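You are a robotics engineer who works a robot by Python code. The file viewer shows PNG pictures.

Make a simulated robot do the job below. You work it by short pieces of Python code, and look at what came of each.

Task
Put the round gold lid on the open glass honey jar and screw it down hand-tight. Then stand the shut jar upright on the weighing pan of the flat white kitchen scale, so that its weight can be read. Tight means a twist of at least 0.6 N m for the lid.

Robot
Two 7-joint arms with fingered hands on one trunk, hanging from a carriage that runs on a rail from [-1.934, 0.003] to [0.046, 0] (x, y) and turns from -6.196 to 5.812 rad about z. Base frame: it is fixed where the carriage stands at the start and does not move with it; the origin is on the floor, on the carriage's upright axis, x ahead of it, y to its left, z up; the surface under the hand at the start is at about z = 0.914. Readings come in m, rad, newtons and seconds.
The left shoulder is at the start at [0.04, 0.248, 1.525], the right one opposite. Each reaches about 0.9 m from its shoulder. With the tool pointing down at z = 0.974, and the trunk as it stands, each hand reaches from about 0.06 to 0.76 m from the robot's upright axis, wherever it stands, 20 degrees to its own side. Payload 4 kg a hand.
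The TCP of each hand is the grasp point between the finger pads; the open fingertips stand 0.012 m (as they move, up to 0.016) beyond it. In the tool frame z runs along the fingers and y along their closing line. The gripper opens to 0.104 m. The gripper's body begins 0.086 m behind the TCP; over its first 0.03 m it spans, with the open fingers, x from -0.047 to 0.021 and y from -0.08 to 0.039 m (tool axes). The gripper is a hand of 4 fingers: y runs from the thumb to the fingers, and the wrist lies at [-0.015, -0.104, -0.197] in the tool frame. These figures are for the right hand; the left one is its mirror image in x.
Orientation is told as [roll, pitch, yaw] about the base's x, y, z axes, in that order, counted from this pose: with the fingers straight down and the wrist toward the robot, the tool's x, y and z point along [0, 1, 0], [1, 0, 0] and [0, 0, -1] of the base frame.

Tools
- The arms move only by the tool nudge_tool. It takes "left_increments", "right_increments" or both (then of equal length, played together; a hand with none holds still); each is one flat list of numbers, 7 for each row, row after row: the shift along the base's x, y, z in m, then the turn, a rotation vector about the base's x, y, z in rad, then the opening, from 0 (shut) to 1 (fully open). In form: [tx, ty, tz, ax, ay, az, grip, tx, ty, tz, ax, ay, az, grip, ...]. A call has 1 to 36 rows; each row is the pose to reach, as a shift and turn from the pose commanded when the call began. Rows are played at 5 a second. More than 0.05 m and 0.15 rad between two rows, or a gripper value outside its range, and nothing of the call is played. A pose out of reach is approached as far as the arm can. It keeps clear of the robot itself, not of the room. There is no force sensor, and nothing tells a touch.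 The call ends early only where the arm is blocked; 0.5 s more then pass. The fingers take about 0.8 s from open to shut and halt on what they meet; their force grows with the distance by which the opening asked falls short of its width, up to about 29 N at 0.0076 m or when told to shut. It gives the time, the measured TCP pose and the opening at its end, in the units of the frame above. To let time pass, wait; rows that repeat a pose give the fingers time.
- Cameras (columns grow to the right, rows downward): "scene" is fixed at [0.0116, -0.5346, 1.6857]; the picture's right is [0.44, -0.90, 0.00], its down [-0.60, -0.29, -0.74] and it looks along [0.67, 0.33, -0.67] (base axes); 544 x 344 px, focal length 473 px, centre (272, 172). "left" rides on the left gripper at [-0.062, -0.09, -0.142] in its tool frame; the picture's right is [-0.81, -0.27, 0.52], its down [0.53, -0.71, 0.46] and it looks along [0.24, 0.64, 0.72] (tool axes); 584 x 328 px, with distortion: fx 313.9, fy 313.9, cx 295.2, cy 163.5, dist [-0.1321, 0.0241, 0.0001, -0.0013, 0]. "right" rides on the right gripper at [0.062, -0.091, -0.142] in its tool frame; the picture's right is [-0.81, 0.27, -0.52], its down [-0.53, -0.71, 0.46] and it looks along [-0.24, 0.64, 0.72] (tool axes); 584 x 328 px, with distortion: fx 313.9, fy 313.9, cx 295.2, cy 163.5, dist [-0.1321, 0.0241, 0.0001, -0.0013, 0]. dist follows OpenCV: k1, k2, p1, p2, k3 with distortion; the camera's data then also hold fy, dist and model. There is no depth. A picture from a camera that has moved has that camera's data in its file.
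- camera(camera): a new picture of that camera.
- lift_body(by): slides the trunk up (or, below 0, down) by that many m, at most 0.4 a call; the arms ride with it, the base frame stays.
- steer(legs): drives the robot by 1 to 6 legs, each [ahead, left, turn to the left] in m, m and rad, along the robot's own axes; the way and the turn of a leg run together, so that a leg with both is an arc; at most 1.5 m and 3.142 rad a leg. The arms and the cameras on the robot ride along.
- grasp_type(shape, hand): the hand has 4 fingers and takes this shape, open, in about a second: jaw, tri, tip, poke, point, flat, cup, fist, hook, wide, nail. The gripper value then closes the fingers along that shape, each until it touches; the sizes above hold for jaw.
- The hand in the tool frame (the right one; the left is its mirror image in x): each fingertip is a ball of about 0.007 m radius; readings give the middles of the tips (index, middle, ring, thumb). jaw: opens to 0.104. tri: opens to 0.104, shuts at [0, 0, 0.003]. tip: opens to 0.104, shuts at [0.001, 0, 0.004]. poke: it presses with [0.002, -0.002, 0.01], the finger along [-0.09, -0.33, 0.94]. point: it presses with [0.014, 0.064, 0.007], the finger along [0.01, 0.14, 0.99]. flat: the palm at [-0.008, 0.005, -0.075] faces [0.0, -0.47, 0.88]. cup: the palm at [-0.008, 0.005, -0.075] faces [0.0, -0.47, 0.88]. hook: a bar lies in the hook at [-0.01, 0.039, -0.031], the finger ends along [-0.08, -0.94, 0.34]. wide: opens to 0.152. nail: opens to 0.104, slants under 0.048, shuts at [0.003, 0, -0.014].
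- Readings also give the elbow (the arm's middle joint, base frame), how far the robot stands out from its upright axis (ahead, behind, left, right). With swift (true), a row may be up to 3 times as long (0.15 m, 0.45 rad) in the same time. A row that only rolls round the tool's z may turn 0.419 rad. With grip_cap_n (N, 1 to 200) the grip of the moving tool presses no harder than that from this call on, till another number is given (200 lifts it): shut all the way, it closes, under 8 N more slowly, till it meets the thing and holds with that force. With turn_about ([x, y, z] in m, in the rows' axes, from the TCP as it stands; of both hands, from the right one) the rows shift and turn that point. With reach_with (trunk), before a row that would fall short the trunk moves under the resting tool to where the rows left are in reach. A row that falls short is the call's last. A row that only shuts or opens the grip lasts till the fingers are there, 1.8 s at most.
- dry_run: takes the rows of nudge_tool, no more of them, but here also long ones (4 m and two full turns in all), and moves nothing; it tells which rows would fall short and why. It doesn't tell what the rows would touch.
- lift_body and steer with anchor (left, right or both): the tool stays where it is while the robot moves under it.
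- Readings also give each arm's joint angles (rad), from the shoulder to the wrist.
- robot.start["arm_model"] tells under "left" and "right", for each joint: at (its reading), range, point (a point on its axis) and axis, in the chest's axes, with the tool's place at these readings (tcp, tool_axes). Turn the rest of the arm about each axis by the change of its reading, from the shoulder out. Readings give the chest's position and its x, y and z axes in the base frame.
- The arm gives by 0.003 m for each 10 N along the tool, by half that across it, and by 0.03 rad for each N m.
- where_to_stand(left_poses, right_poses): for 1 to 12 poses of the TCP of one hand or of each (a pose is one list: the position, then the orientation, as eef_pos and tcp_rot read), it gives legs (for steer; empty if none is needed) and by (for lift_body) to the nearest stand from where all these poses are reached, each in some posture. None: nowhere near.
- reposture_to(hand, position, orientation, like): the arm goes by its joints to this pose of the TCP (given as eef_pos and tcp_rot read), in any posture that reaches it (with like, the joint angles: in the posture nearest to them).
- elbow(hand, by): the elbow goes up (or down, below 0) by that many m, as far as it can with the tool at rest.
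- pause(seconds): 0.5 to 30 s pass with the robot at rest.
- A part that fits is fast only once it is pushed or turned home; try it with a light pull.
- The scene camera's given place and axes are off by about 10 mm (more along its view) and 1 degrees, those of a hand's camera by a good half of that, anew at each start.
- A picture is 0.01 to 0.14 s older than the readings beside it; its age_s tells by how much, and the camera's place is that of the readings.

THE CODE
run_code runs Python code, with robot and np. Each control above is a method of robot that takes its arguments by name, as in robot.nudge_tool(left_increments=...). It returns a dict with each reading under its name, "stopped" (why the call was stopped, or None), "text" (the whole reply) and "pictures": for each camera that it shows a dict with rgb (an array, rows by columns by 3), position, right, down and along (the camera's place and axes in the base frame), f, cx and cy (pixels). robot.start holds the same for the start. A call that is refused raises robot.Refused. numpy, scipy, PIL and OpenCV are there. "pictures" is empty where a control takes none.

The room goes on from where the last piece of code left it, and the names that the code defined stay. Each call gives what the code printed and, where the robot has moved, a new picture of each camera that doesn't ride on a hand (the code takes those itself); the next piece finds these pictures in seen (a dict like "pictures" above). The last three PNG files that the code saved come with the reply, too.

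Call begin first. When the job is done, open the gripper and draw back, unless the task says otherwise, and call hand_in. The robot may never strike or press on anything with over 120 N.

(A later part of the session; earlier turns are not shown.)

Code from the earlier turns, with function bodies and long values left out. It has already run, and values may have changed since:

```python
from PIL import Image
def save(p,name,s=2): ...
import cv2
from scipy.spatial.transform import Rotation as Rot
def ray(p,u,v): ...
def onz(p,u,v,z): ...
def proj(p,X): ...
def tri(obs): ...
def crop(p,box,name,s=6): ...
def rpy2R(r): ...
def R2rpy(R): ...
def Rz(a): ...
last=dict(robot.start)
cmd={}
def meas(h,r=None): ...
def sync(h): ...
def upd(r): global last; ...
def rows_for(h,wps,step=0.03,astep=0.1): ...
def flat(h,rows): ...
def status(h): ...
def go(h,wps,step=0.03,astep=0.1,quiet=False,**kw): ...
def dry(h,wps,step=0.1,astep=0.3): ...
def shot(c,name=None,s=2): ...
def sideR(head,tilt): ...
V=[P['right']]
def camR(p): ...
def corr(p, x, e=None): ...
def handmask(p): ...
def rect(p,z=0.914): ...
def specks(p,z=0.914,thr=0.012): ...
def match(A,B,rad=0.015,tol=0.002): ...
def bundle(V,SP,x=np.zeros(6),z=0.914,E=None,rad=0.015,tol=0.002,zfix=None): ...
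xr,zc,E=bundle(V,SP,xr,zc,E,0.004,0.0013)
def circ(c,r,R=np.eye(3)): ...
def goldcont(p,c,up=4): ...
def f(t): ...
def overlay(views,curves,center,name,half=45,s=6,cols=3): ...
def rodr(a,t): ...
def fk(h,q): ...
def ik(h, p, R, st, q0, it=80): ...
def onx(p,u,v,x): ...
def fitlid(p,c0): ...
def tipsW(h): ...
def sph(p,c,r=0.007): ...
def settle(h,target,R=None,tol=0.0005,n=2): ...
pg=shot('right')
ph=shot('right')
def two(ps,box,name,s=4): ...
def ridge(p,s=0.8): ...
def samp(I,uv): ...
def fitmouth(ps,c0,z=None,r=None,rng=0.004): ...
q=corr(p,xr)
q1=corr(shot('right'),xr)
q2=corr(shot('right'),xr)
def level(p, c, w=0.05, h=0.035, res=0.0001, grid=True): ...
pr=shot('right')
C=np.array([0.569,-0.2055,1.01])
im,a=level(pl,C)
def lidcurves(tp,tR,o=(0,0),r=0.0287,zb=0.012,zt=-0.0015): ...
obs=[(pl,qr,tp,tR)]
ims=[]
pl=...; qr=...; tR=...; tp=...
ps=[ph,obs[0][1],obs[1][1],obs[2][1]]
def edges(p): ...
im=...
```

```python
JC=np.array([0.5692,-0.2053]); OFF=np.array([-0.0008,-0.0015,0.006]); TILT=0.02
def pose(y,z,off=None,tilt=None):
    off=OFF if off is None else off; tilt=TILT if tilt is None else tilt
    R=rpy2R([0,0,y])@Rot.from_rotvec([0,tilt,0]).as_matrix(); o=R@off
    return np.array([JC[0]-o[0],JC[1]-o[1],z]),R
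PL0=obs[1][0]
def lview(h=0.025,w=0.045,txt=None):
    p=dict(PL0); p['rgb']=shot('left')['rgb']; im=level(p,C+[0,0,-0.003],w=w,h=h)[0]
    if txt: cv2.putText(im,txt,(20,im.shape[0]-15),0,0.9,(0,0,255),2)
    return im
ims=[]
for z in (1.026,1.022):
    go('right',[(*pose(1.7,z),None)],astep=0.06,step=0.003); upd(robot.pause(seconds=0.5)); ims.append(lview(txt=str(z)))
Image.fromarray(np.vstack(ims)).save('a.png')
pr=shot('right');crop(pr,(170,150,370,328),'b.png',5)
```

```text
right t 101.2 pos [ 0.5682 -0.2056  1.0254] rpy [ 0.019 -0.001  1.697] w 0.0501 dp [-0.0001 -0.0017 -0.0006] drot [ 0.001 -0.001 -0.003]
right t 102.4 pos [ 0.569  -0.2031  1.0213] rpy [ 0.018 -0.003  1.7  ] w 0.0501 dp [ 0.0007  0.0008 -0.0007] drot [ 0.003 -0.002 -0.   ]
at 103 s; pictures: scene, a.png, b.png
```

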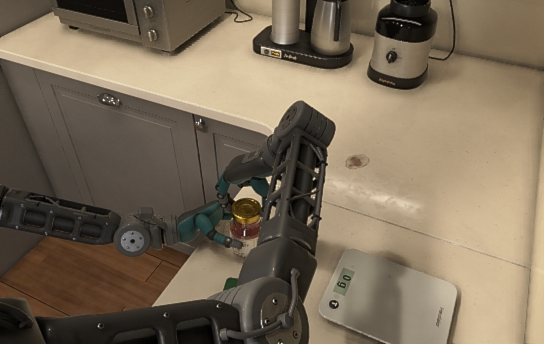

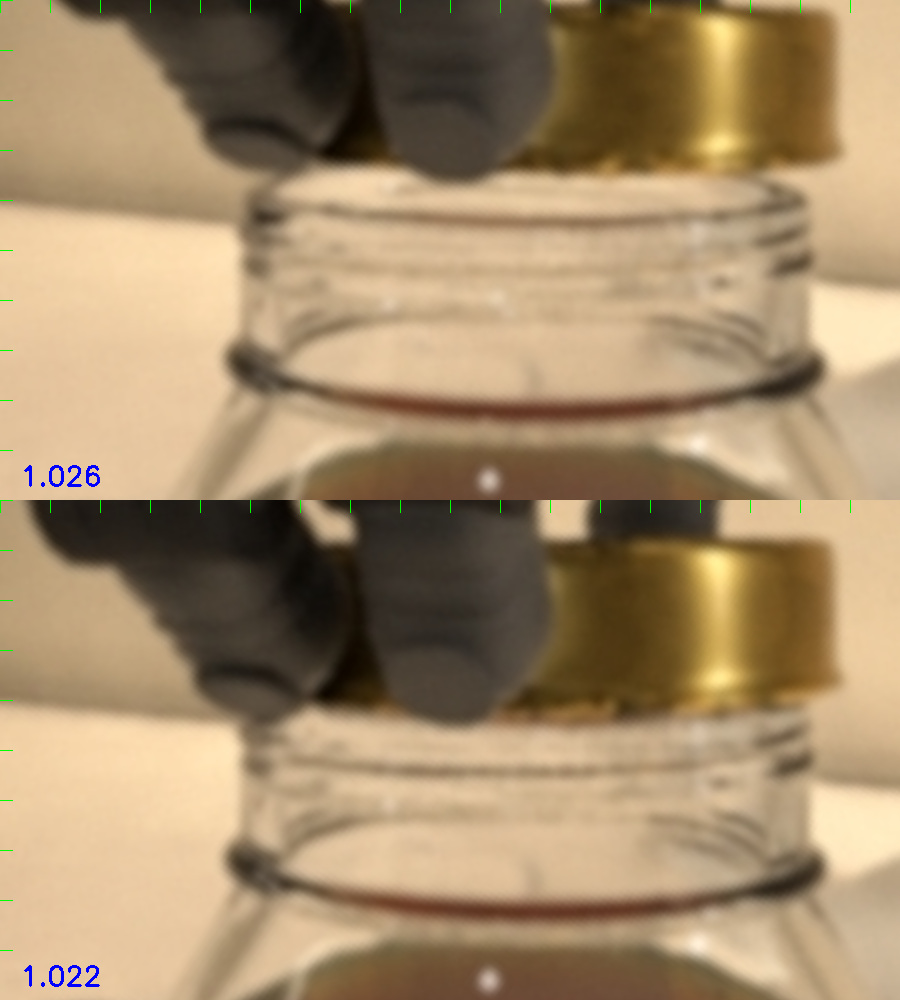

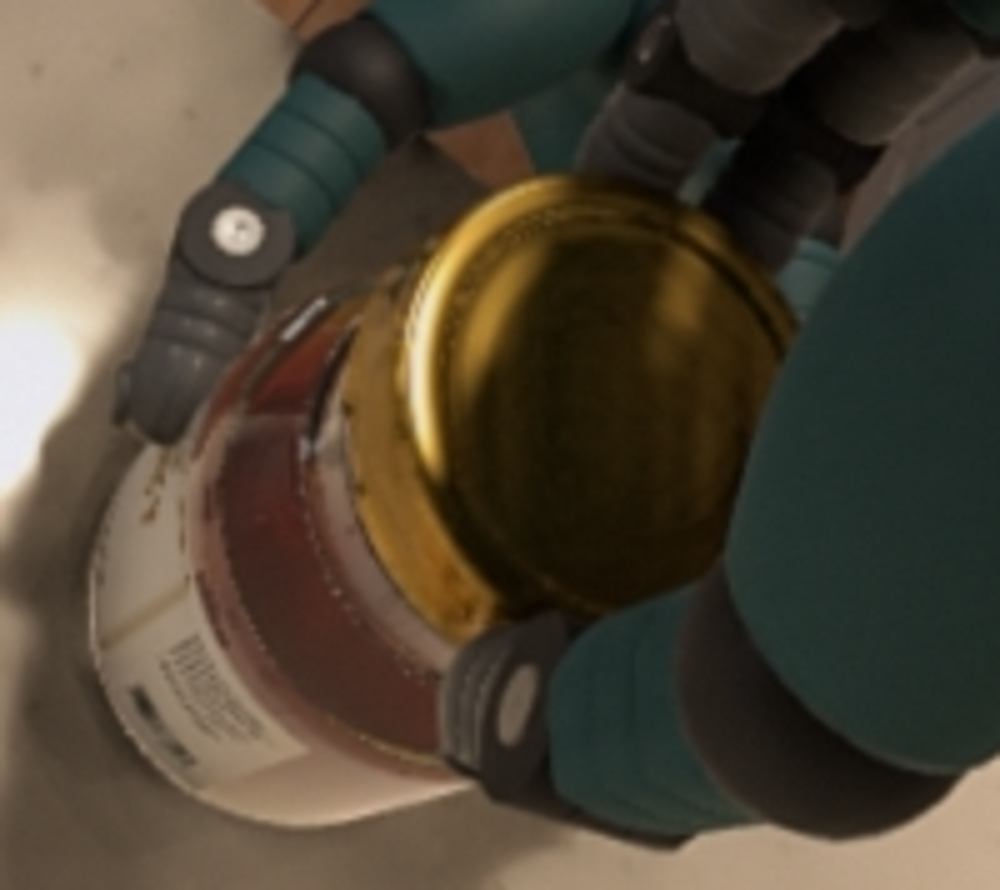

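```python
allv=[corr(p,xr) for p in V]+[o[1] for o in obs]+[q1,q2,q,corr(ph,xr),corr(pg,xr),corr(pr,xr)]
ct=np.array([p['tR'].T@(p['position']-p['tp']) for p in allv]); cR=Rot.from_matrix([p['tR'].T@camR(p) for p in allv]).mean().as_matrix()
print(ct.mean(0),ct.std(0)); ct=ct.mean(0)
def rcam(p,tp,tR):
    q=dict(p); q['position']=tp+tR@ct; q['right'],q['down'],q['along']=(tR@cR).T; return q
qq=rcam(pr,*cmd['right'][:2])
cur=lidcurves(*cmd['right'][:2],o=OFF[:2],zt=-0.0005)+[circ([*JC,0.9925],0.028),circ([*JC,0.97],0.034),circ([*JC,0.919],0.0335)]
overlay([qq],cur,[*JC,0.99],'a.png',half=85,s=7,cols=1)
```

```text
[ 0.0613 -0.0868 -0.1423] [0.0013 0.0013 0.0011]
at 103 s; pictures: a.png
```

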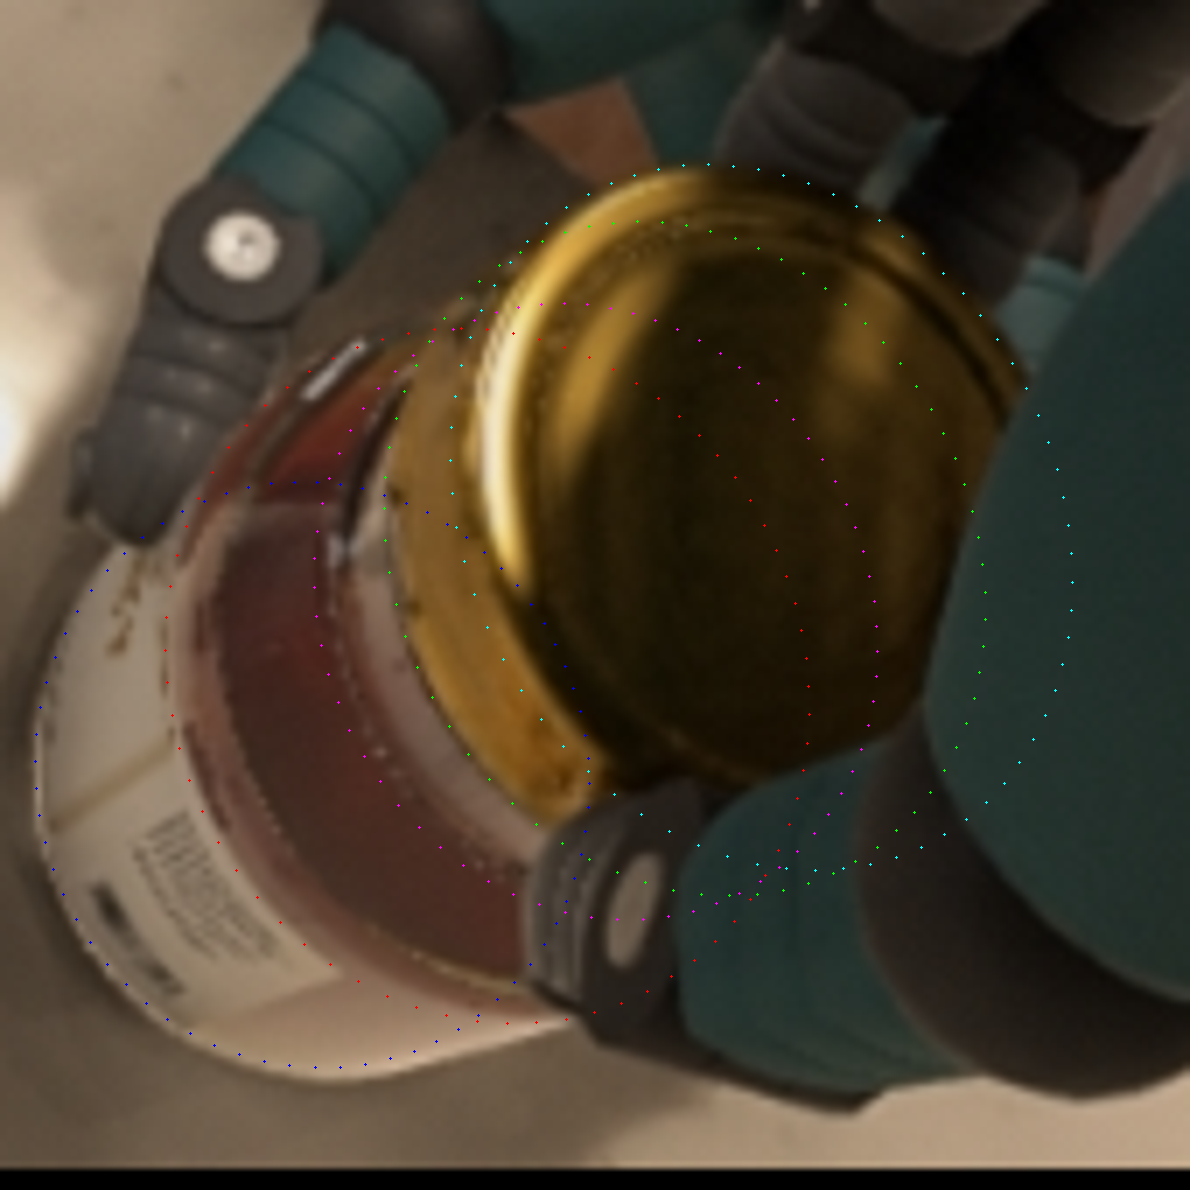

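```python
JC=JC+[0.0006,0.0003]; TILT=0.014
ims=[]
for z in (1.019,1.016,1.0135,1.011):
    go('right',[(*pose(1.7,z),None)],astep=0.06,step=0.0015); ims.append(lview(txt=str(z)))
Image.fromarray(np.vstack([np.hstack(ims[:2]),np.hstack(ims[2:])])).save('a.png')
print(last['right_fingertips'])
```

```text
right t 104.0 pos [ 0.5703 -0.2049  1.019 ] rpy [ 0.018 -0.003  1.7  ] w 0.0501 dp [ 0.0014 -0.0013  0.    ] drot [0.002 0.004 0.   ]
right t 104.6 pos [ 0.5694 -0.2028  1.015 ] rpy [ 0.018 -0.003  1.7  ] w 0.0501 dp [ 0.0005  0.0008 -0.001 ] drot [0.002 0.004 0.   ]
right t 105.2 pos [ 0.57   -0.2035  1.0136] rpy [ 0.018 -0.001  1.7  ] w 0.0503 dp [0.0011 0.0001 0.0001] drot [0.    0.004 0.   ]
right t 105.8 pos [ 0.5704 -0.2035  1.0132] rpy [ 0.02  -0.001  1.702] w 0.0505 dp [0.0015 0.0001 0.0022] drot [0.    0.006 0.002]
[[0.0087, 0.0305, 0.0036], [-0.009, 0.0322, 0.0048], [-0.0249, -0.004, -0.0656], [0.0004, -0.0352, 0.0033]]
at 106 s; pictures: scene, a.png
```

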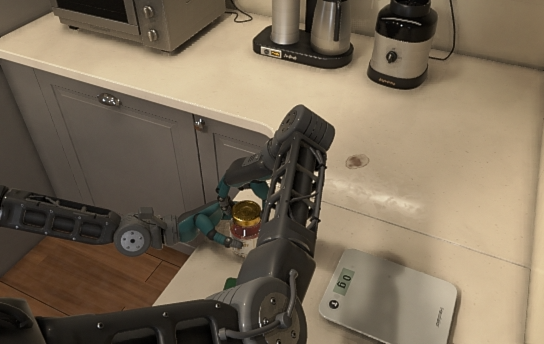

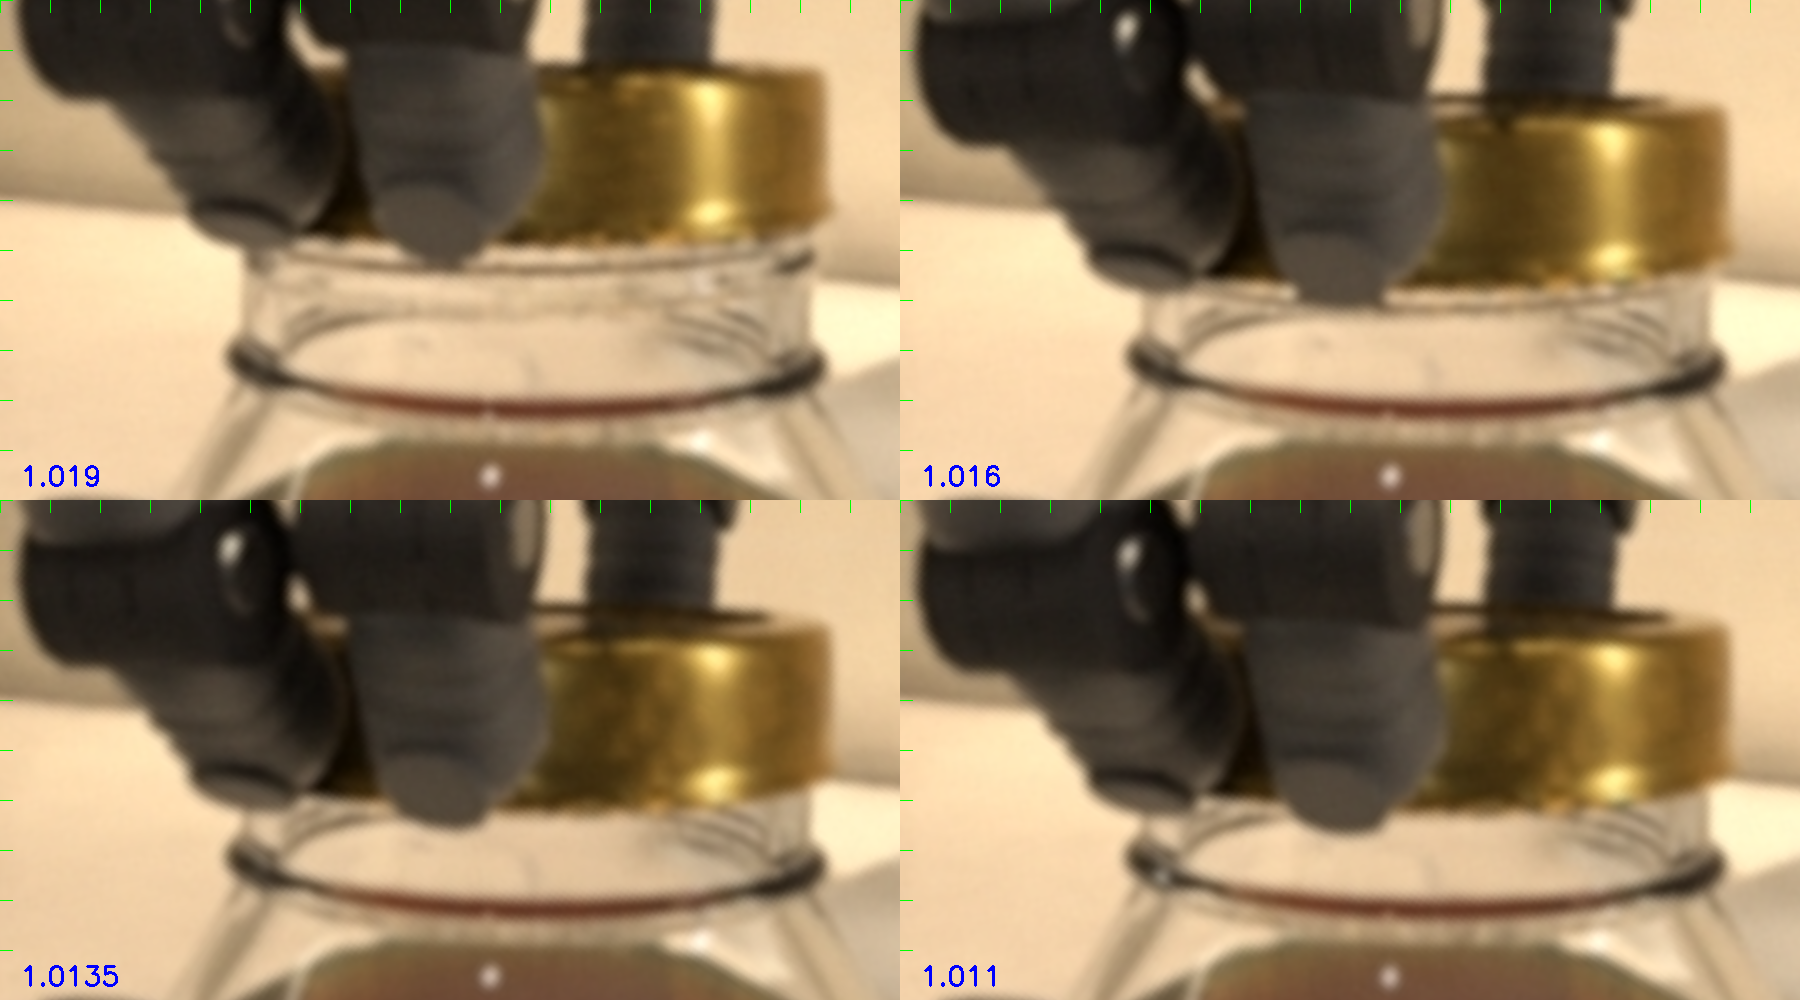

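```python
def turn(y0,y1,z0,z1,da=0.07,**kw):
    n=int(np.ceil(abs(y1-y0)/da))
    return go('right',[(*pose(y0+(y1-y0)*i/n,z0+(z1-z0)*i/n),None) for i in range(1,n+1)],astep=0.14,**kw)
def lview2(txt=None,res=0.00015):
    p=dict(PL0); p['rgb']=shot('left')['rgb']; im=level(p,C+[0,0,-0.018],w=0.045,h=0.04,res=res)[0]
    if txt: cv2.putText(im,txt,(20,im.shape[0]-15),0,0.8,(0,0,255),2)
    return im
def sheet(ims,name,cols=3):
    ims=list(ims)
    while len(ims)%cols: ims.append(ims[0]*0)
    Image.fromarray(np.vstack([np.hstack(ims[i:i+cols]) for i in range(0,len(ims),cols)])).save(name)
ims=[lview2('start')]; y=1.7; z=1.011
for y1 in (1.3,0.9,0.5,0.1,-0.3):
    z1=z-0.0002; r=turn(y,y1,z,z1); y,z=y1,z1
    ims.append(lview2(str(y))); print('   ',last['right_elbow'],last['left_tcp_rot'],last['left_width'])
    if r['stopped']: break
sheet(ims,'a.png');print(last['right_fingertips'],last['right_joint angles'])
```

```text
right t 107.2 pos [ 0.5707 -0.2031  1.0142] rpy [0.013 0.    1.307] w 0.0504 dp [0.0012 0.0003 0.0034] drot [-0.    -0.001  0.007]
    [0.2208, -0.4006, 1.1761] [-1.488, -0.002, 0.002] 0.0619
right t 108.8 pos [ 0.5706 -0.2029  1.0142] rpy [ 0.012 -0.002  0.903] w 0.0502 dp [0.0004 0.0005 0.0036] drot [ 0.    -0.003  0.003]
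    [0.1942, -0.412, 1.1602] [-1.488, -0.002, 0.002] 0.0619
right t 110.5 pos [ 0.5702 -0.2029  1.014 ] rpy [ 0.018 -0.005  0.503] w 0.0497 dp [-0.0006  0.0008  0.0036] drot [ 0.006 -0.002  0.003]
    [0.1701, -0.4112, 1.1421] [-1.488, -0.002, 0.002] 0.0619
right t 111.9 pos [ 0.5709 -0.2034  1.0137] rpy [ 0.02  -0.006  0.103] w 0.0497 dp [-0.0003  0.0007  0.0035] drot [ 0.007 -0.005  0.003]
    [0.162, -0.3867, 1.1267] [-1.488, -0.002, 0.004] 0.0619
right t 113.4 pos [ 0.573  -0.2037  1.0129] rpy [ 0.019 -0.005 -0.295] w 0.0498 dp [0.0016 0.0011 0.0029] drot [ 0.003 -0.006  0.005]
    [0.1638, -0.3486, 1.1123] [-1.488, -0.002, 0.002] 0.0619
[[0.0083, 0.0297, 0.0034], [-0.0084, 0.0313, 0.003], [-0.0249, -0.004, -0.0656], [0.0001, -0.0352, 0.0021]] [0.438, 0.26, -0.661, 1.756, 0.047, -1.45, 0.768]
at 113 s; pictures: scene, a.png
```

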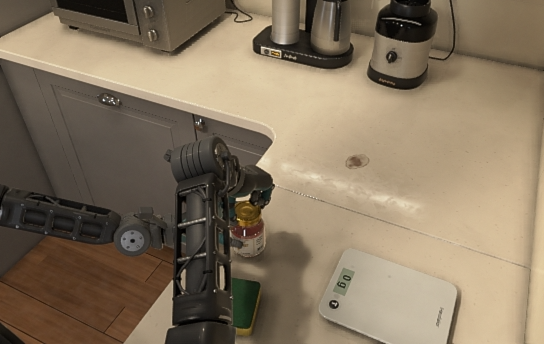

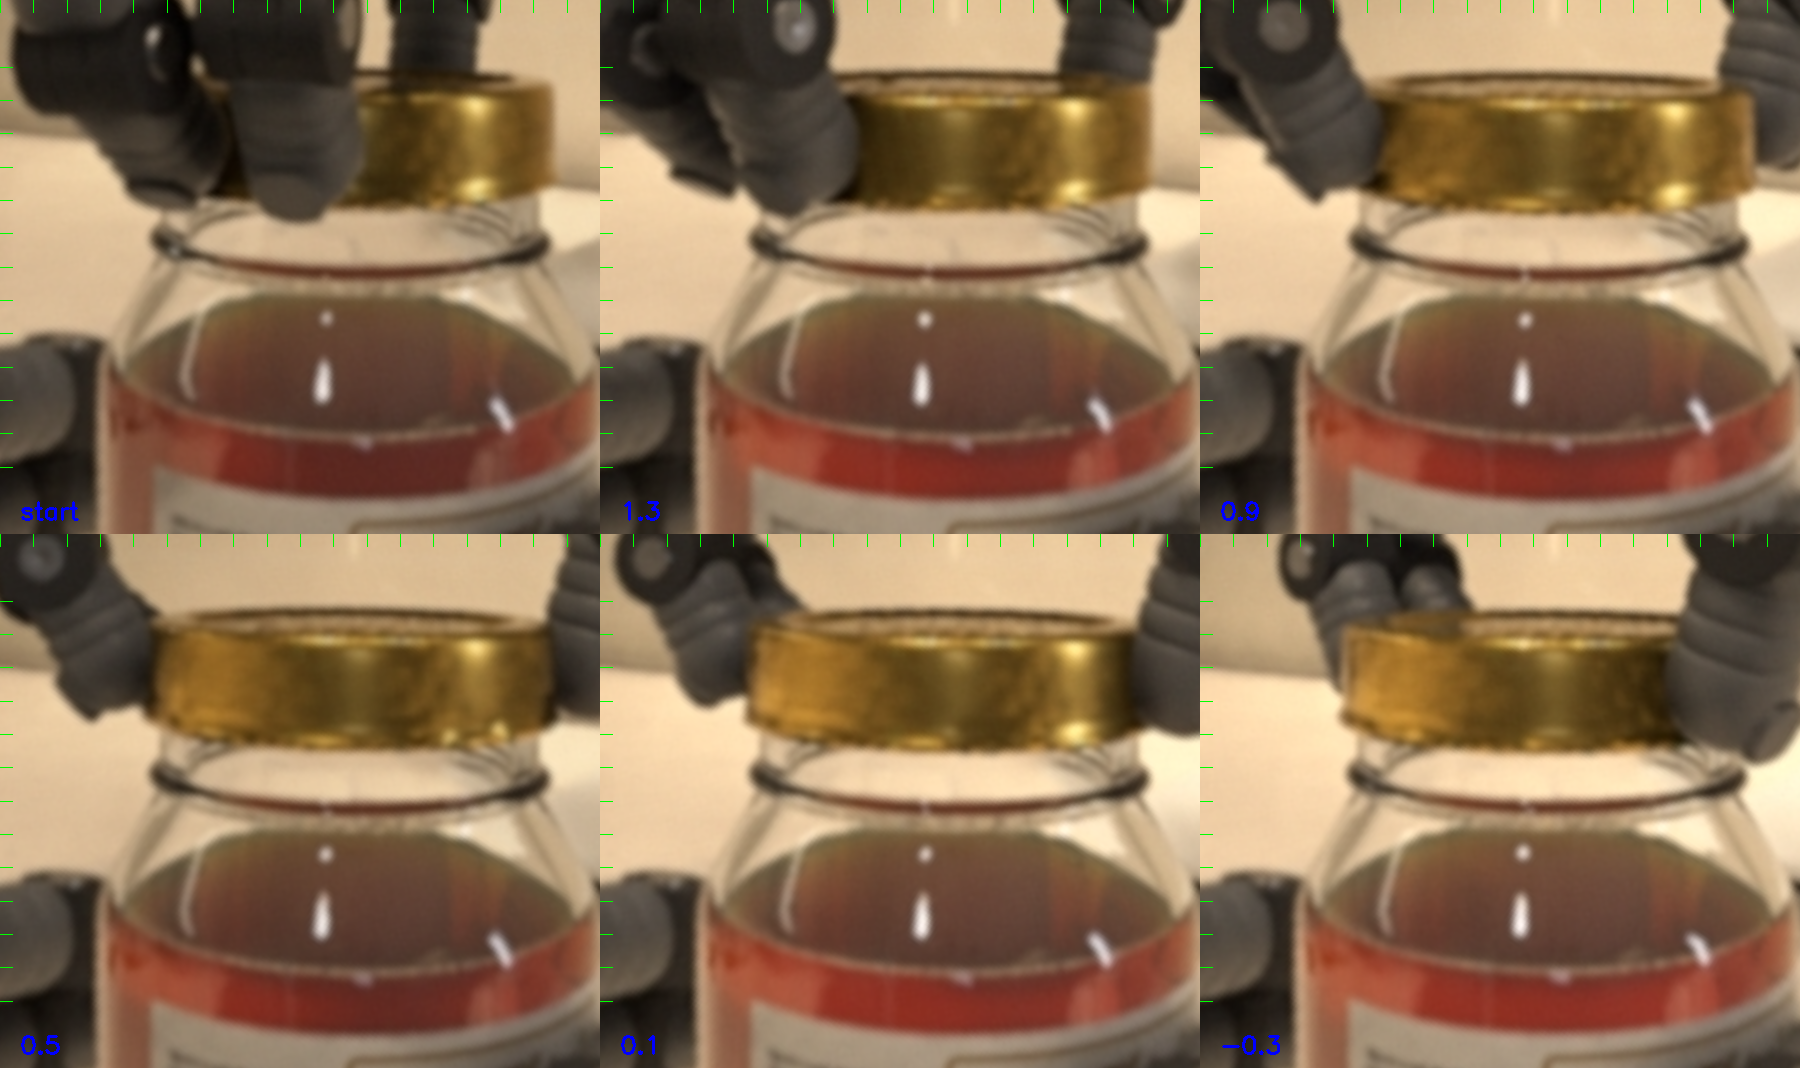

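```python
def lidedge(im):
    a=im.astype(float); sat=1-a[...,2]/(a[...,0]+1); out=[]
    for x0 in (260,350,440):
        s=sat[150:262,x0-20:x0+20].mean(1); i=np.nonzero(s>0.5)[0]
        if len(i)==0: out.append(np.nan); continue
        i=i[-1]; out.append(150+i+((s[i]-0.5)/(s[i]-s[i+1]) if i+1<len(s) else 0))
    return np.round(out,1)
print([lidedge(i) for i in ims])
turn(-0.3,-0.6,1.010,1.0098); y=-0.6
go('right',[(*pose(y,1.0122),None)])
go('right',[(None,None,0.76)])
ims=[lview2('released')]; print(lidedge(ims[-1]))
OFF=np.array([0.0,-0.0005,0.006]); TILT=0.0
turn(y,1.7,1.0135,1.0135,da=0.12); y=1.7
ims.append(lview2('rewound')); print(lidedge(ims[-1]))
go('right',[(*pose(y,1.0125),0.62)],quiet=True)
go('right',[(None,None,0.0)],grip_cap_n=15);print(last['right_fingertips'])
ims.append(lview2('regrip')); print(lidedge(ims[-1]))
sheet(ims,'a.png'); pr=shot('right');crop(pr,(170,150,370,328),'b.png',4)
```

```text
[array([  nan, 206.9, 207.3]), array([205.7, 210.9, 209.7]), array([210.2, 213.6, 212.7]), array([211.8, 216. , 214.3]), array([212.8, 217. , 215.7]), array([214. , 218.2, 215.1])]
right t 115.0 pos [ 0.5731 -0.2052  1.0121] rpy [ 0.02   0.001 -0.595] w 0.0501 dp [0.0017 0.0001 0.0023] drot [ 0.006 -0.003  0.005]
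right t 115.3 pos [ 0.573  -0.2054  1.0125] rpy [ 0.019  0.003 -0.595] w 0.0497 dp [ 0.0016 -0.0001  0.0003] drot [ 0.006 -0.     0.005]
right t 116.7 pos [ 0.5728 -0.2051  1.013 ] rpy [ 0.02   0.    -0.598] w 0.0788 dp [0.0014 0.0002 0.0008] drot [ 0.005 -0.003  0.002]
[215.6 220.  215.8]
right t 121.3 pos [ 0.5716 -0.204   1.0129] rpy [ 0.003 -0.001  1.705] w 0.0791 dp [ 0.0019  0.0005 -0.0006] drot [0.001 0.003 0.005]
[  nan 219.9 219.5]
right t 124.0 pos [ 0.5721 -0.2045  1.0133] rpy [-0.001 -0.003  1.701] w 0.0505 dp [0.0024 0.     0.0008] drot [ 0.003 -0.001  0.001]
[[0.009, 0.0322, 0.0032], [-0.0093, 0.0319, 0.0029], [-0.0239, -0.0073, -0.0606], [0.0006, -0.0347, 0.0024]]
[  nan 219.7 219.9]
at 124 s; pictures: scene, a.png, b.png
```

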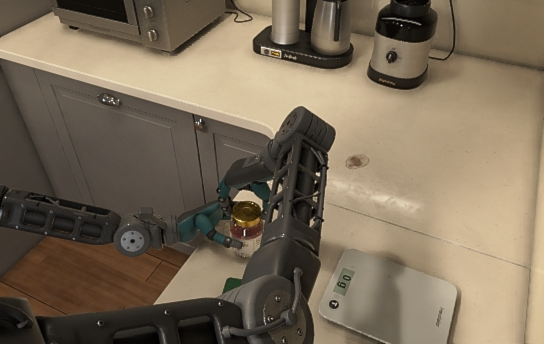

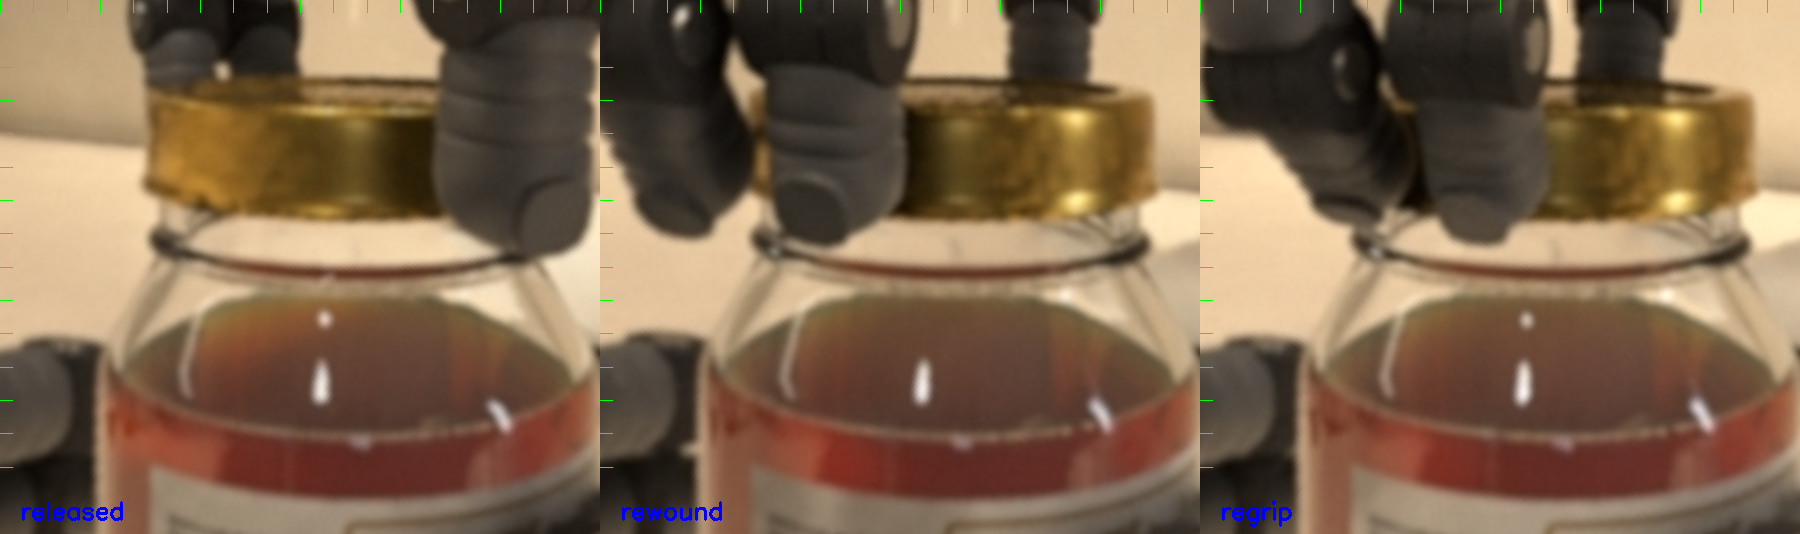

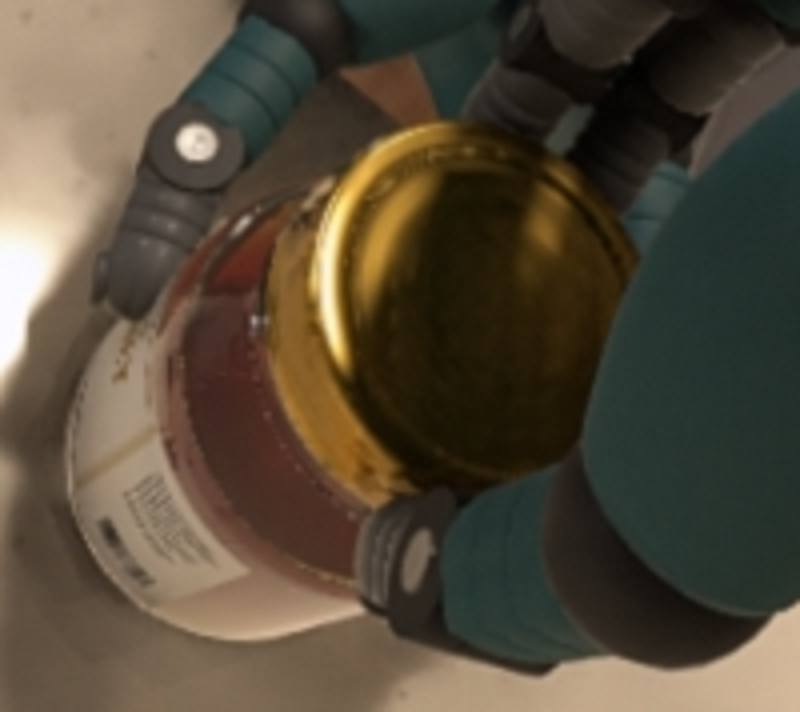

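```python
JC=JC+[0.0006,0]
go('left',[(None,None,0.0)]*2,grip_cap_n=22,quiet=True)
go('right',[(None,None,0.0)]*2,grip_cap_n=22,quiet=True)
ims=[lview2('start')]; z=1.0115
for y1 in (1.3,0.9,0.5,0.2,-0.1):
    z1=z-0.0006*(y-y1); r=turn(y,y1,z,z1); y,z=y1,z1
    ims.append(lview2(str(y))); print('   ',lidedge(ims[-1]),last['left_tcp_rot'],last['left_width'],last['right_fingertips'])
    lag=Rot.from_matrix(meas('right')[1]@cmd['right'][1].T).as_rotvec()[2]
    if r['stopped'] or lag>0.015: break
sheet(ims,'a.png')
```

```text
right t 126.9 pos [ 0.5721 -0.205   1.0131] rpy [0.002 0.    1.3  ] w 0.0469 dp [ 0.0016 -0.0005  0.0018] drot [0.001 0.002 0.   ]
    [219.2 225.7 223.8] [-1.492, 0.001, -0.001] 0.0585 [[0.0087, 0.0313, 0.0033], [-0.0093, 0.0319, 0.0029], [-0.0242, -0.0045, -0.0645], [0.0005, -0.033, 0.0033]]
right t 128.5 pos [ 0.5709 -0.2045  1.011 ] rpy [0.002 0.002 0.905] w 0.0469 dp [ 0.0002  0.0001 -0.    ] drot [-0.     0.003  0.005]
    [222.5 228.3 226. ] [-1.492, 0.001, -0.001] 0.0583 [[0.0087, 0.0313, 0.0033], [-0.0086, 0.0321, 0.0039], [-0.0242, -0.0045, -0.0645], [0.0005, -0.033, 0.0033]]
right t 130.2 pos [ 0.5714 -0.205   1.0107] rpy [0.002 0.    0.498] w 0.0468 dp [ 0.0006 -0.0002 -0.0001] drot [ 0.002  0.001 -0.002]
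    [224.9 229.1 226.8] [-1.49, 0.001, 0.001] 0.0587 [[0.0087, 0.0313, 0.0033], [-0.0097, 0.0306, 0.0034], [-0.0242, -0.0045, -0.0645], [0.0016, -0.0342, 0.0028]]
right t 131.6 pos [ 0.5704 -0.2052  1.0117] rpy [-0.003  0.001  0.199] w 0.0468 dp [-0.0005 -0.0003  0.0011] drot [-0.003  0.    -0.001]
    [225.5 230.6 229. ] [-1.492, 0.003, -0.001] 0.0585 [[0.0087, 0.0313, 0.0033], [-0.0097, 0.0306, 0.0034], [-0.0242, -0.0045, -0.0645], [-0.0014, -0.0356, 0.0033]]
right t 133.1 pos [ 0.5706 -0.2051  1.0118] rpy [ 0.002  0.002 -0.1  ] w 0.0466 dp [-0.0003 -0.0001  0.0014] drot [ 0.002  0.002 -0.   ]
    [227.2 231.  227.9] [-1.492, 0.004, -0.001] 0.0584 [[0.0087, 0.0313, 0.0033], [-0.0088, 0.0311, 0.0042], [-0.0242, -0.0045, -0.0645], [-0.0002, -0.0347, 0.0037]]
at 133 s; pictures: scene, a.png
```

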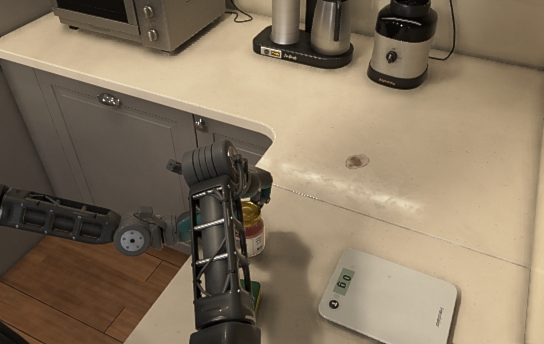

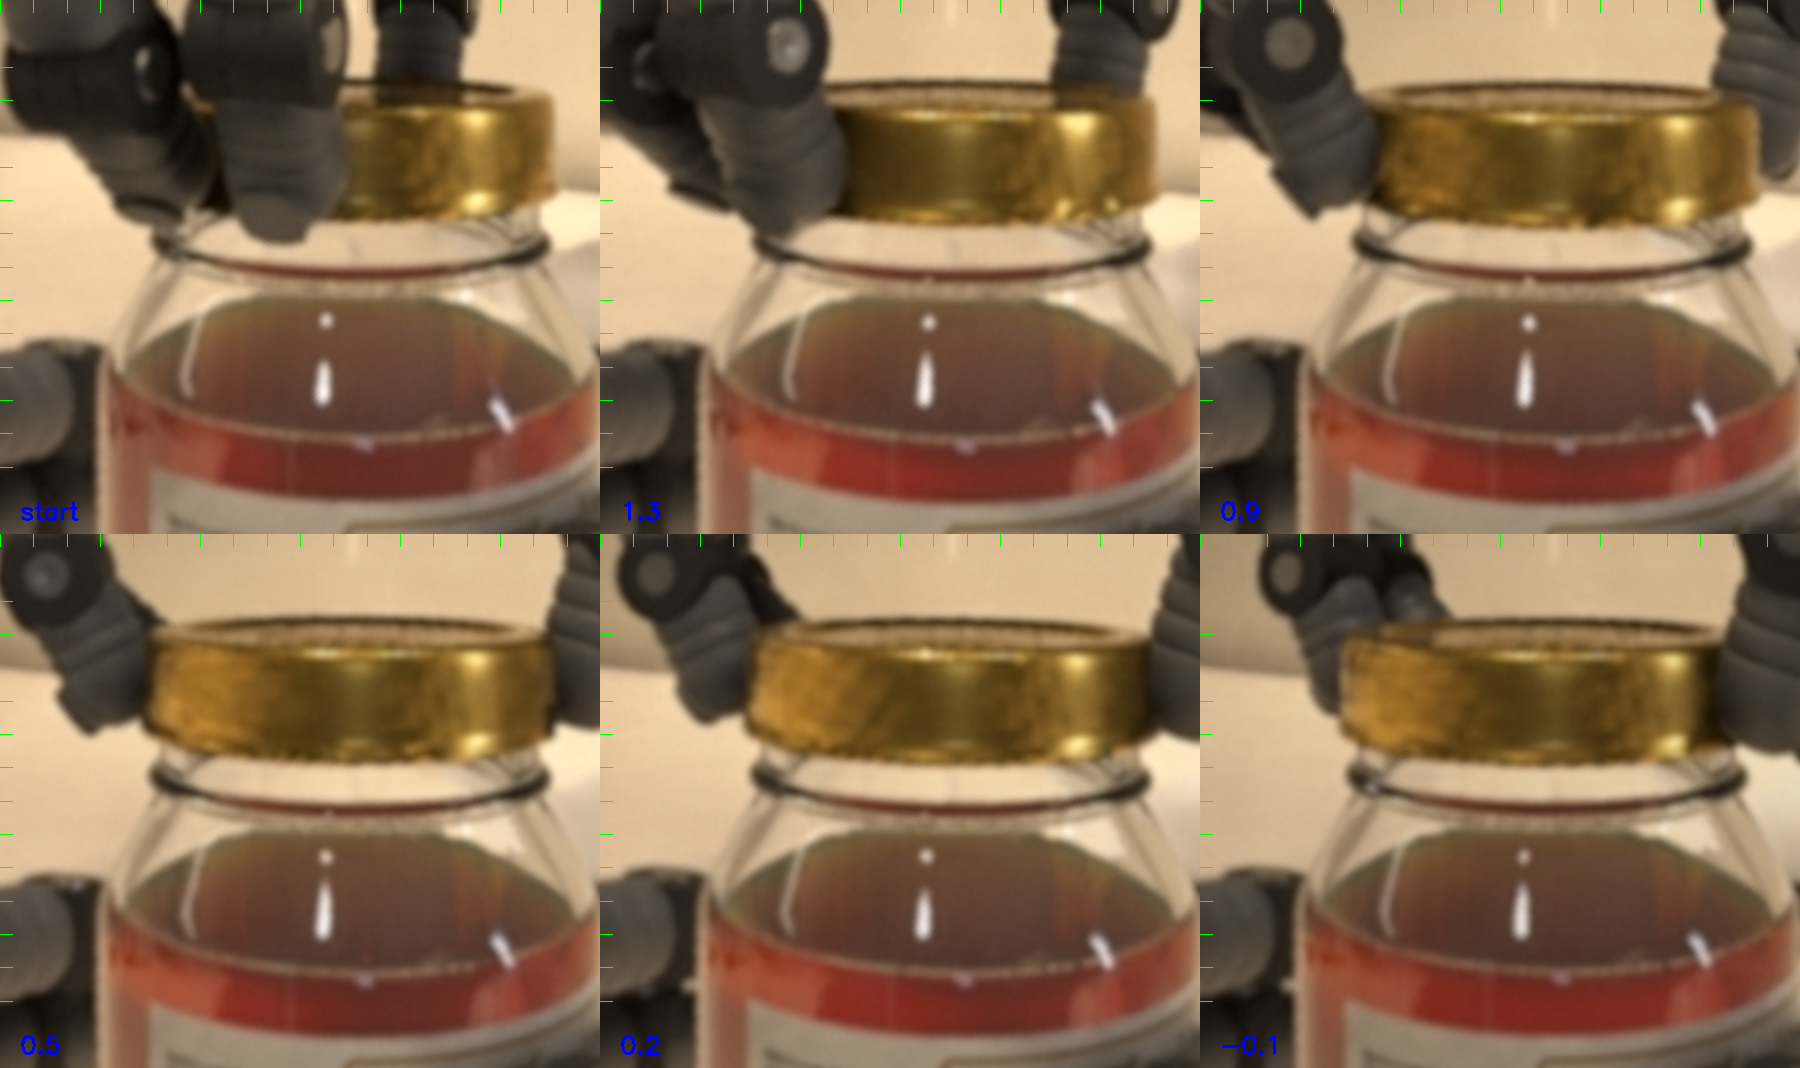

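```python
def regrip(y0,y1,zg,cap):
    go('right',[(*pose(y0,zg),None)],quiet=True)
    go('right',[(None,None,0.76)],quiet=True)
    turn(y0,y1,zg+0.001,zg+0.001,da=0.12,quiet=True)
    go('right',[(*pose(y1,zg),0.62)],quiet=True)
    go('right',[(None,None,0.0)],grip_cap_n=12,quiet=True)
    go('right',[(None,None,0.0)]*2,grip_cap_n=cap)
regrip(y,1.5,1.0108,24); y=1.5; z=1.0105
def lag(h): return Rot.from_matrix(meas(h)[1]@cmd[h][1].T).as_rotvec()
ims=[lview2('start')]; rims=[shot('right')]; print(lidedge(ims[-1]))
for y1 in (1.25,1.0,0.75,0.5,0.25,0.0,-0.25):
    z1=z-0.0005*(y-y1); r=turn(y,y1,z,z1,da=0.06); y,z=y1,z1
    ims.append(lview2(str(y))); rims.append(shot('right')); print('   ',lidedge(ims[-1]),lag('left').round(3),last['left_width'],last['right_fingertips'])
    if r['stopped'] or lag('right')[2]>0.011: break
sheet(ims[-6:],'a.png')
```

```text
right t 140.5 pos [ 0.5707 -0.204   1.0109] rpy [0.001 0.    1.498] w 0.0477 dp [0.0003 0.0005 0.0001] drot [ 0.     0.001 -0.002]
[  nan 231.3 229.8]
right t 141.8 pos [ 0.5709 -0.2041  1.0108] rpy [0.001 0.    1.253] w 0.0459 dp [0.0003 0.0004 0.0004] drot [0.    0.001 0.003]
    [225.9 231.2 228.1] [-0.     0.001 -0.001] 0.0585 [[0.0086, 0.0329, 0.0031], [-0.0089, 0.0315, 0.0041], [-0.0252, -0.0045, -0.0648], [-0.0017, -0.0328, 0.0028]]
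right t 143.4 pos [ 0.5708 -0.2052  1.0114] rpy [ 0.005 -0.003  1.014] w 0.0453 dp [ 0.0001 -0.0006  0.0011] drot [0.005 0.003 0.014]
    [261.  228.  227.1] [-0.003  0.002 -0.012] 0.0582 [[0.0102, 0.0313, 0.004], [-0.0089, 0.0315, 0.0041], [-0.0252, -0.0045, -0.0648], [-0.0027, -0.0325, 0.0035]]
at 143 s; pictures: scene, a.png
```

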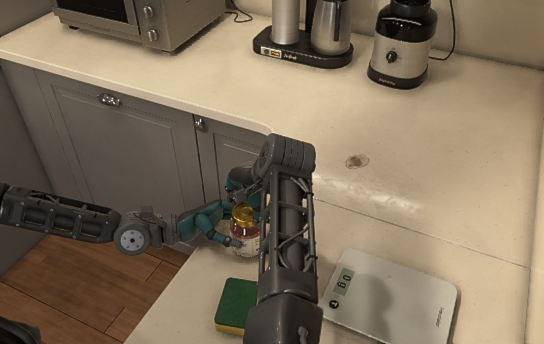

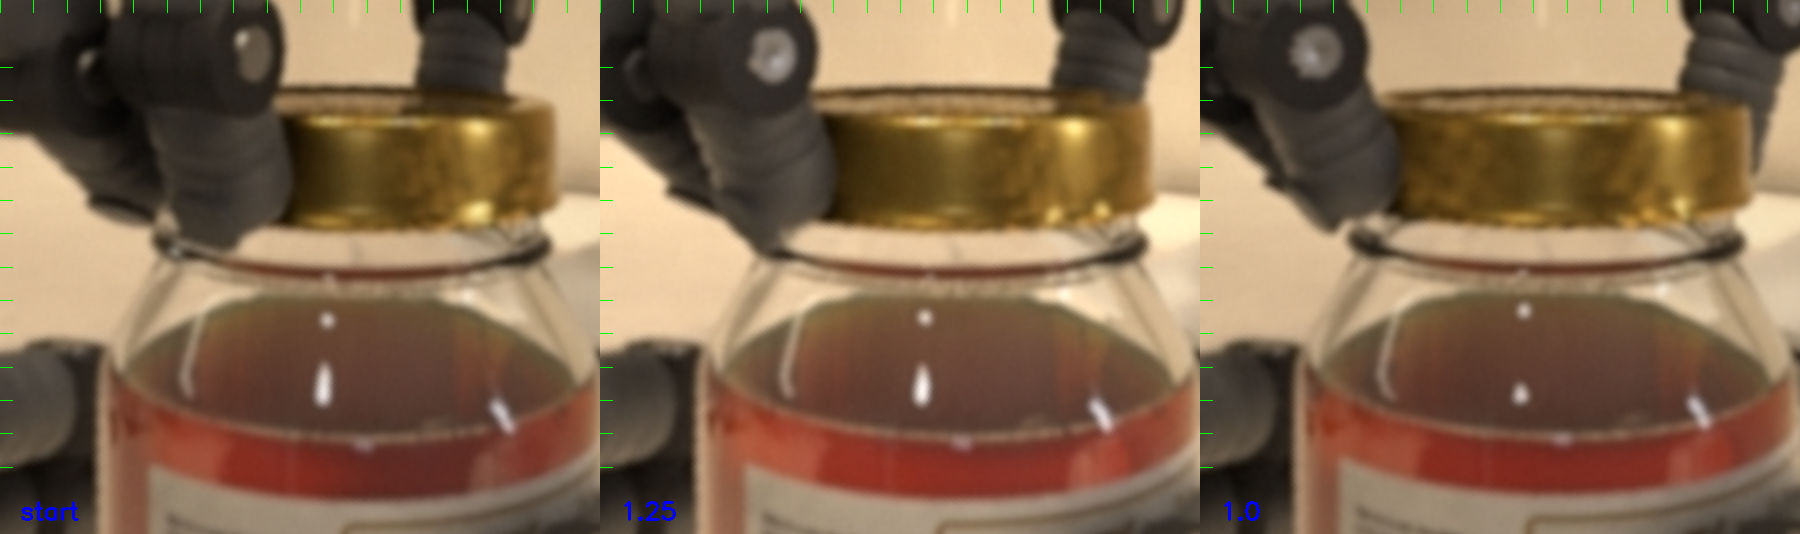

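```python
go('left',[(None,None,0.0)]*2,grip_cap_n=200,quiet=True)
go('right',[(None,None,0.0)]*2,grip_cap_n=200,quiet=True)
ims=[lview2('full')];print(lag('right').round(3),lag('left').round(3))
for i in range(5):
    y1=round(y-0.06,3); r=turn(y,y1,z,z,da=0.03,quiet=True); y=y1
    ims.append(lview2(str(y))); rims.append(shot('right'))
    print(y,'R',lag('right').round(3),(meas('right')[0]-cmd['right'][0]).round(4),'L',lag('left').round(3),(meas('left')[0]-cmd['left'][0]).round(4),last['left_width'],last['right_width'],last['right_fingertips'])
    if r['stopped'] or min(lag('right')[2],-lag('left')[2])>0.027: break
sheet(ims[-6:],'a.png'); two([rims[0],rims[2],rims[-1]],(170,150,370,328),'b.png',3)
```

```text
[0.004 0.001 0.018] [-0.001  0.002 -0.016]
0.94 R [0.001 0.003 0.019] [-0.0001 -0.0005  0.001 ] L [-0.001  0.002 -0.018] [ 0.      0.0001 -0.0002] 0.0567 0.0439 [[0.0082, 0.0319, 0.0039], [-0.0086, 0.0311, 0.0036], [-0.0252, -0.0045, -0.0648], [-0.0002, -0.033, 0.0035]]
0.88 R [0.005 0.004 0.023] [-0.0007  0.0001 -0.0003] L [-0.002  0.003 -0.02 ] [ 0.      0.0001 -0.0001] 0.0567 0.0441 [[0.0082, 0.0319, 0.0039], [-0.0086, 0.0311, 0.0036], [-0.0252, -0.0045, -0.0648], [-0.0016, -0.0329, 0.003]]
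0.82 R [0.004 0.    0.024] [-0.0005  0.0001 -0.0003] L [-0.001 -0.001 -0.022] [ 0.0003  0.0001 -0.0003] 0.0566 0.0434 [[0.0082, 0.0319, 0.0039], [-0.0086, 0.0311, 0.0036], [-0.0252, -0.0045, -0.0648], [-0.0009, -0.0326, 0.0027]]
0.76 R [0.006 0.002 0.029] [-0.0006 -0.0002 -0.0001] L [-0.002 -0.001 -0.024] [ 0.     -0.0001 -0.0002] 0.0566 0.0433 [[0.0082, 0.0319, 0.0039], [-0.0082, 0.0307, 0.0041], [-0.0252, -0.0045, -0.0648], [-0.0014, -0.0332, 0.003]]
0.7 R [ 0.004 -0.002  0.03 ] [-0.0008 -0.0003 -0.0003] L [-0.002 -0.001 -0.026] [-0.0001 -0.0003 -0.0003] 0.0565 0.0433 [[0.0082, 0.0319, 0.0039], [-0.0082, 0.0307, 0.0041], [-0.0252, -0.0045, -0.0648], [-0.0014, -0.0332, 0.003]]
at 149 s; pictures: scene, a.png, b.png
```

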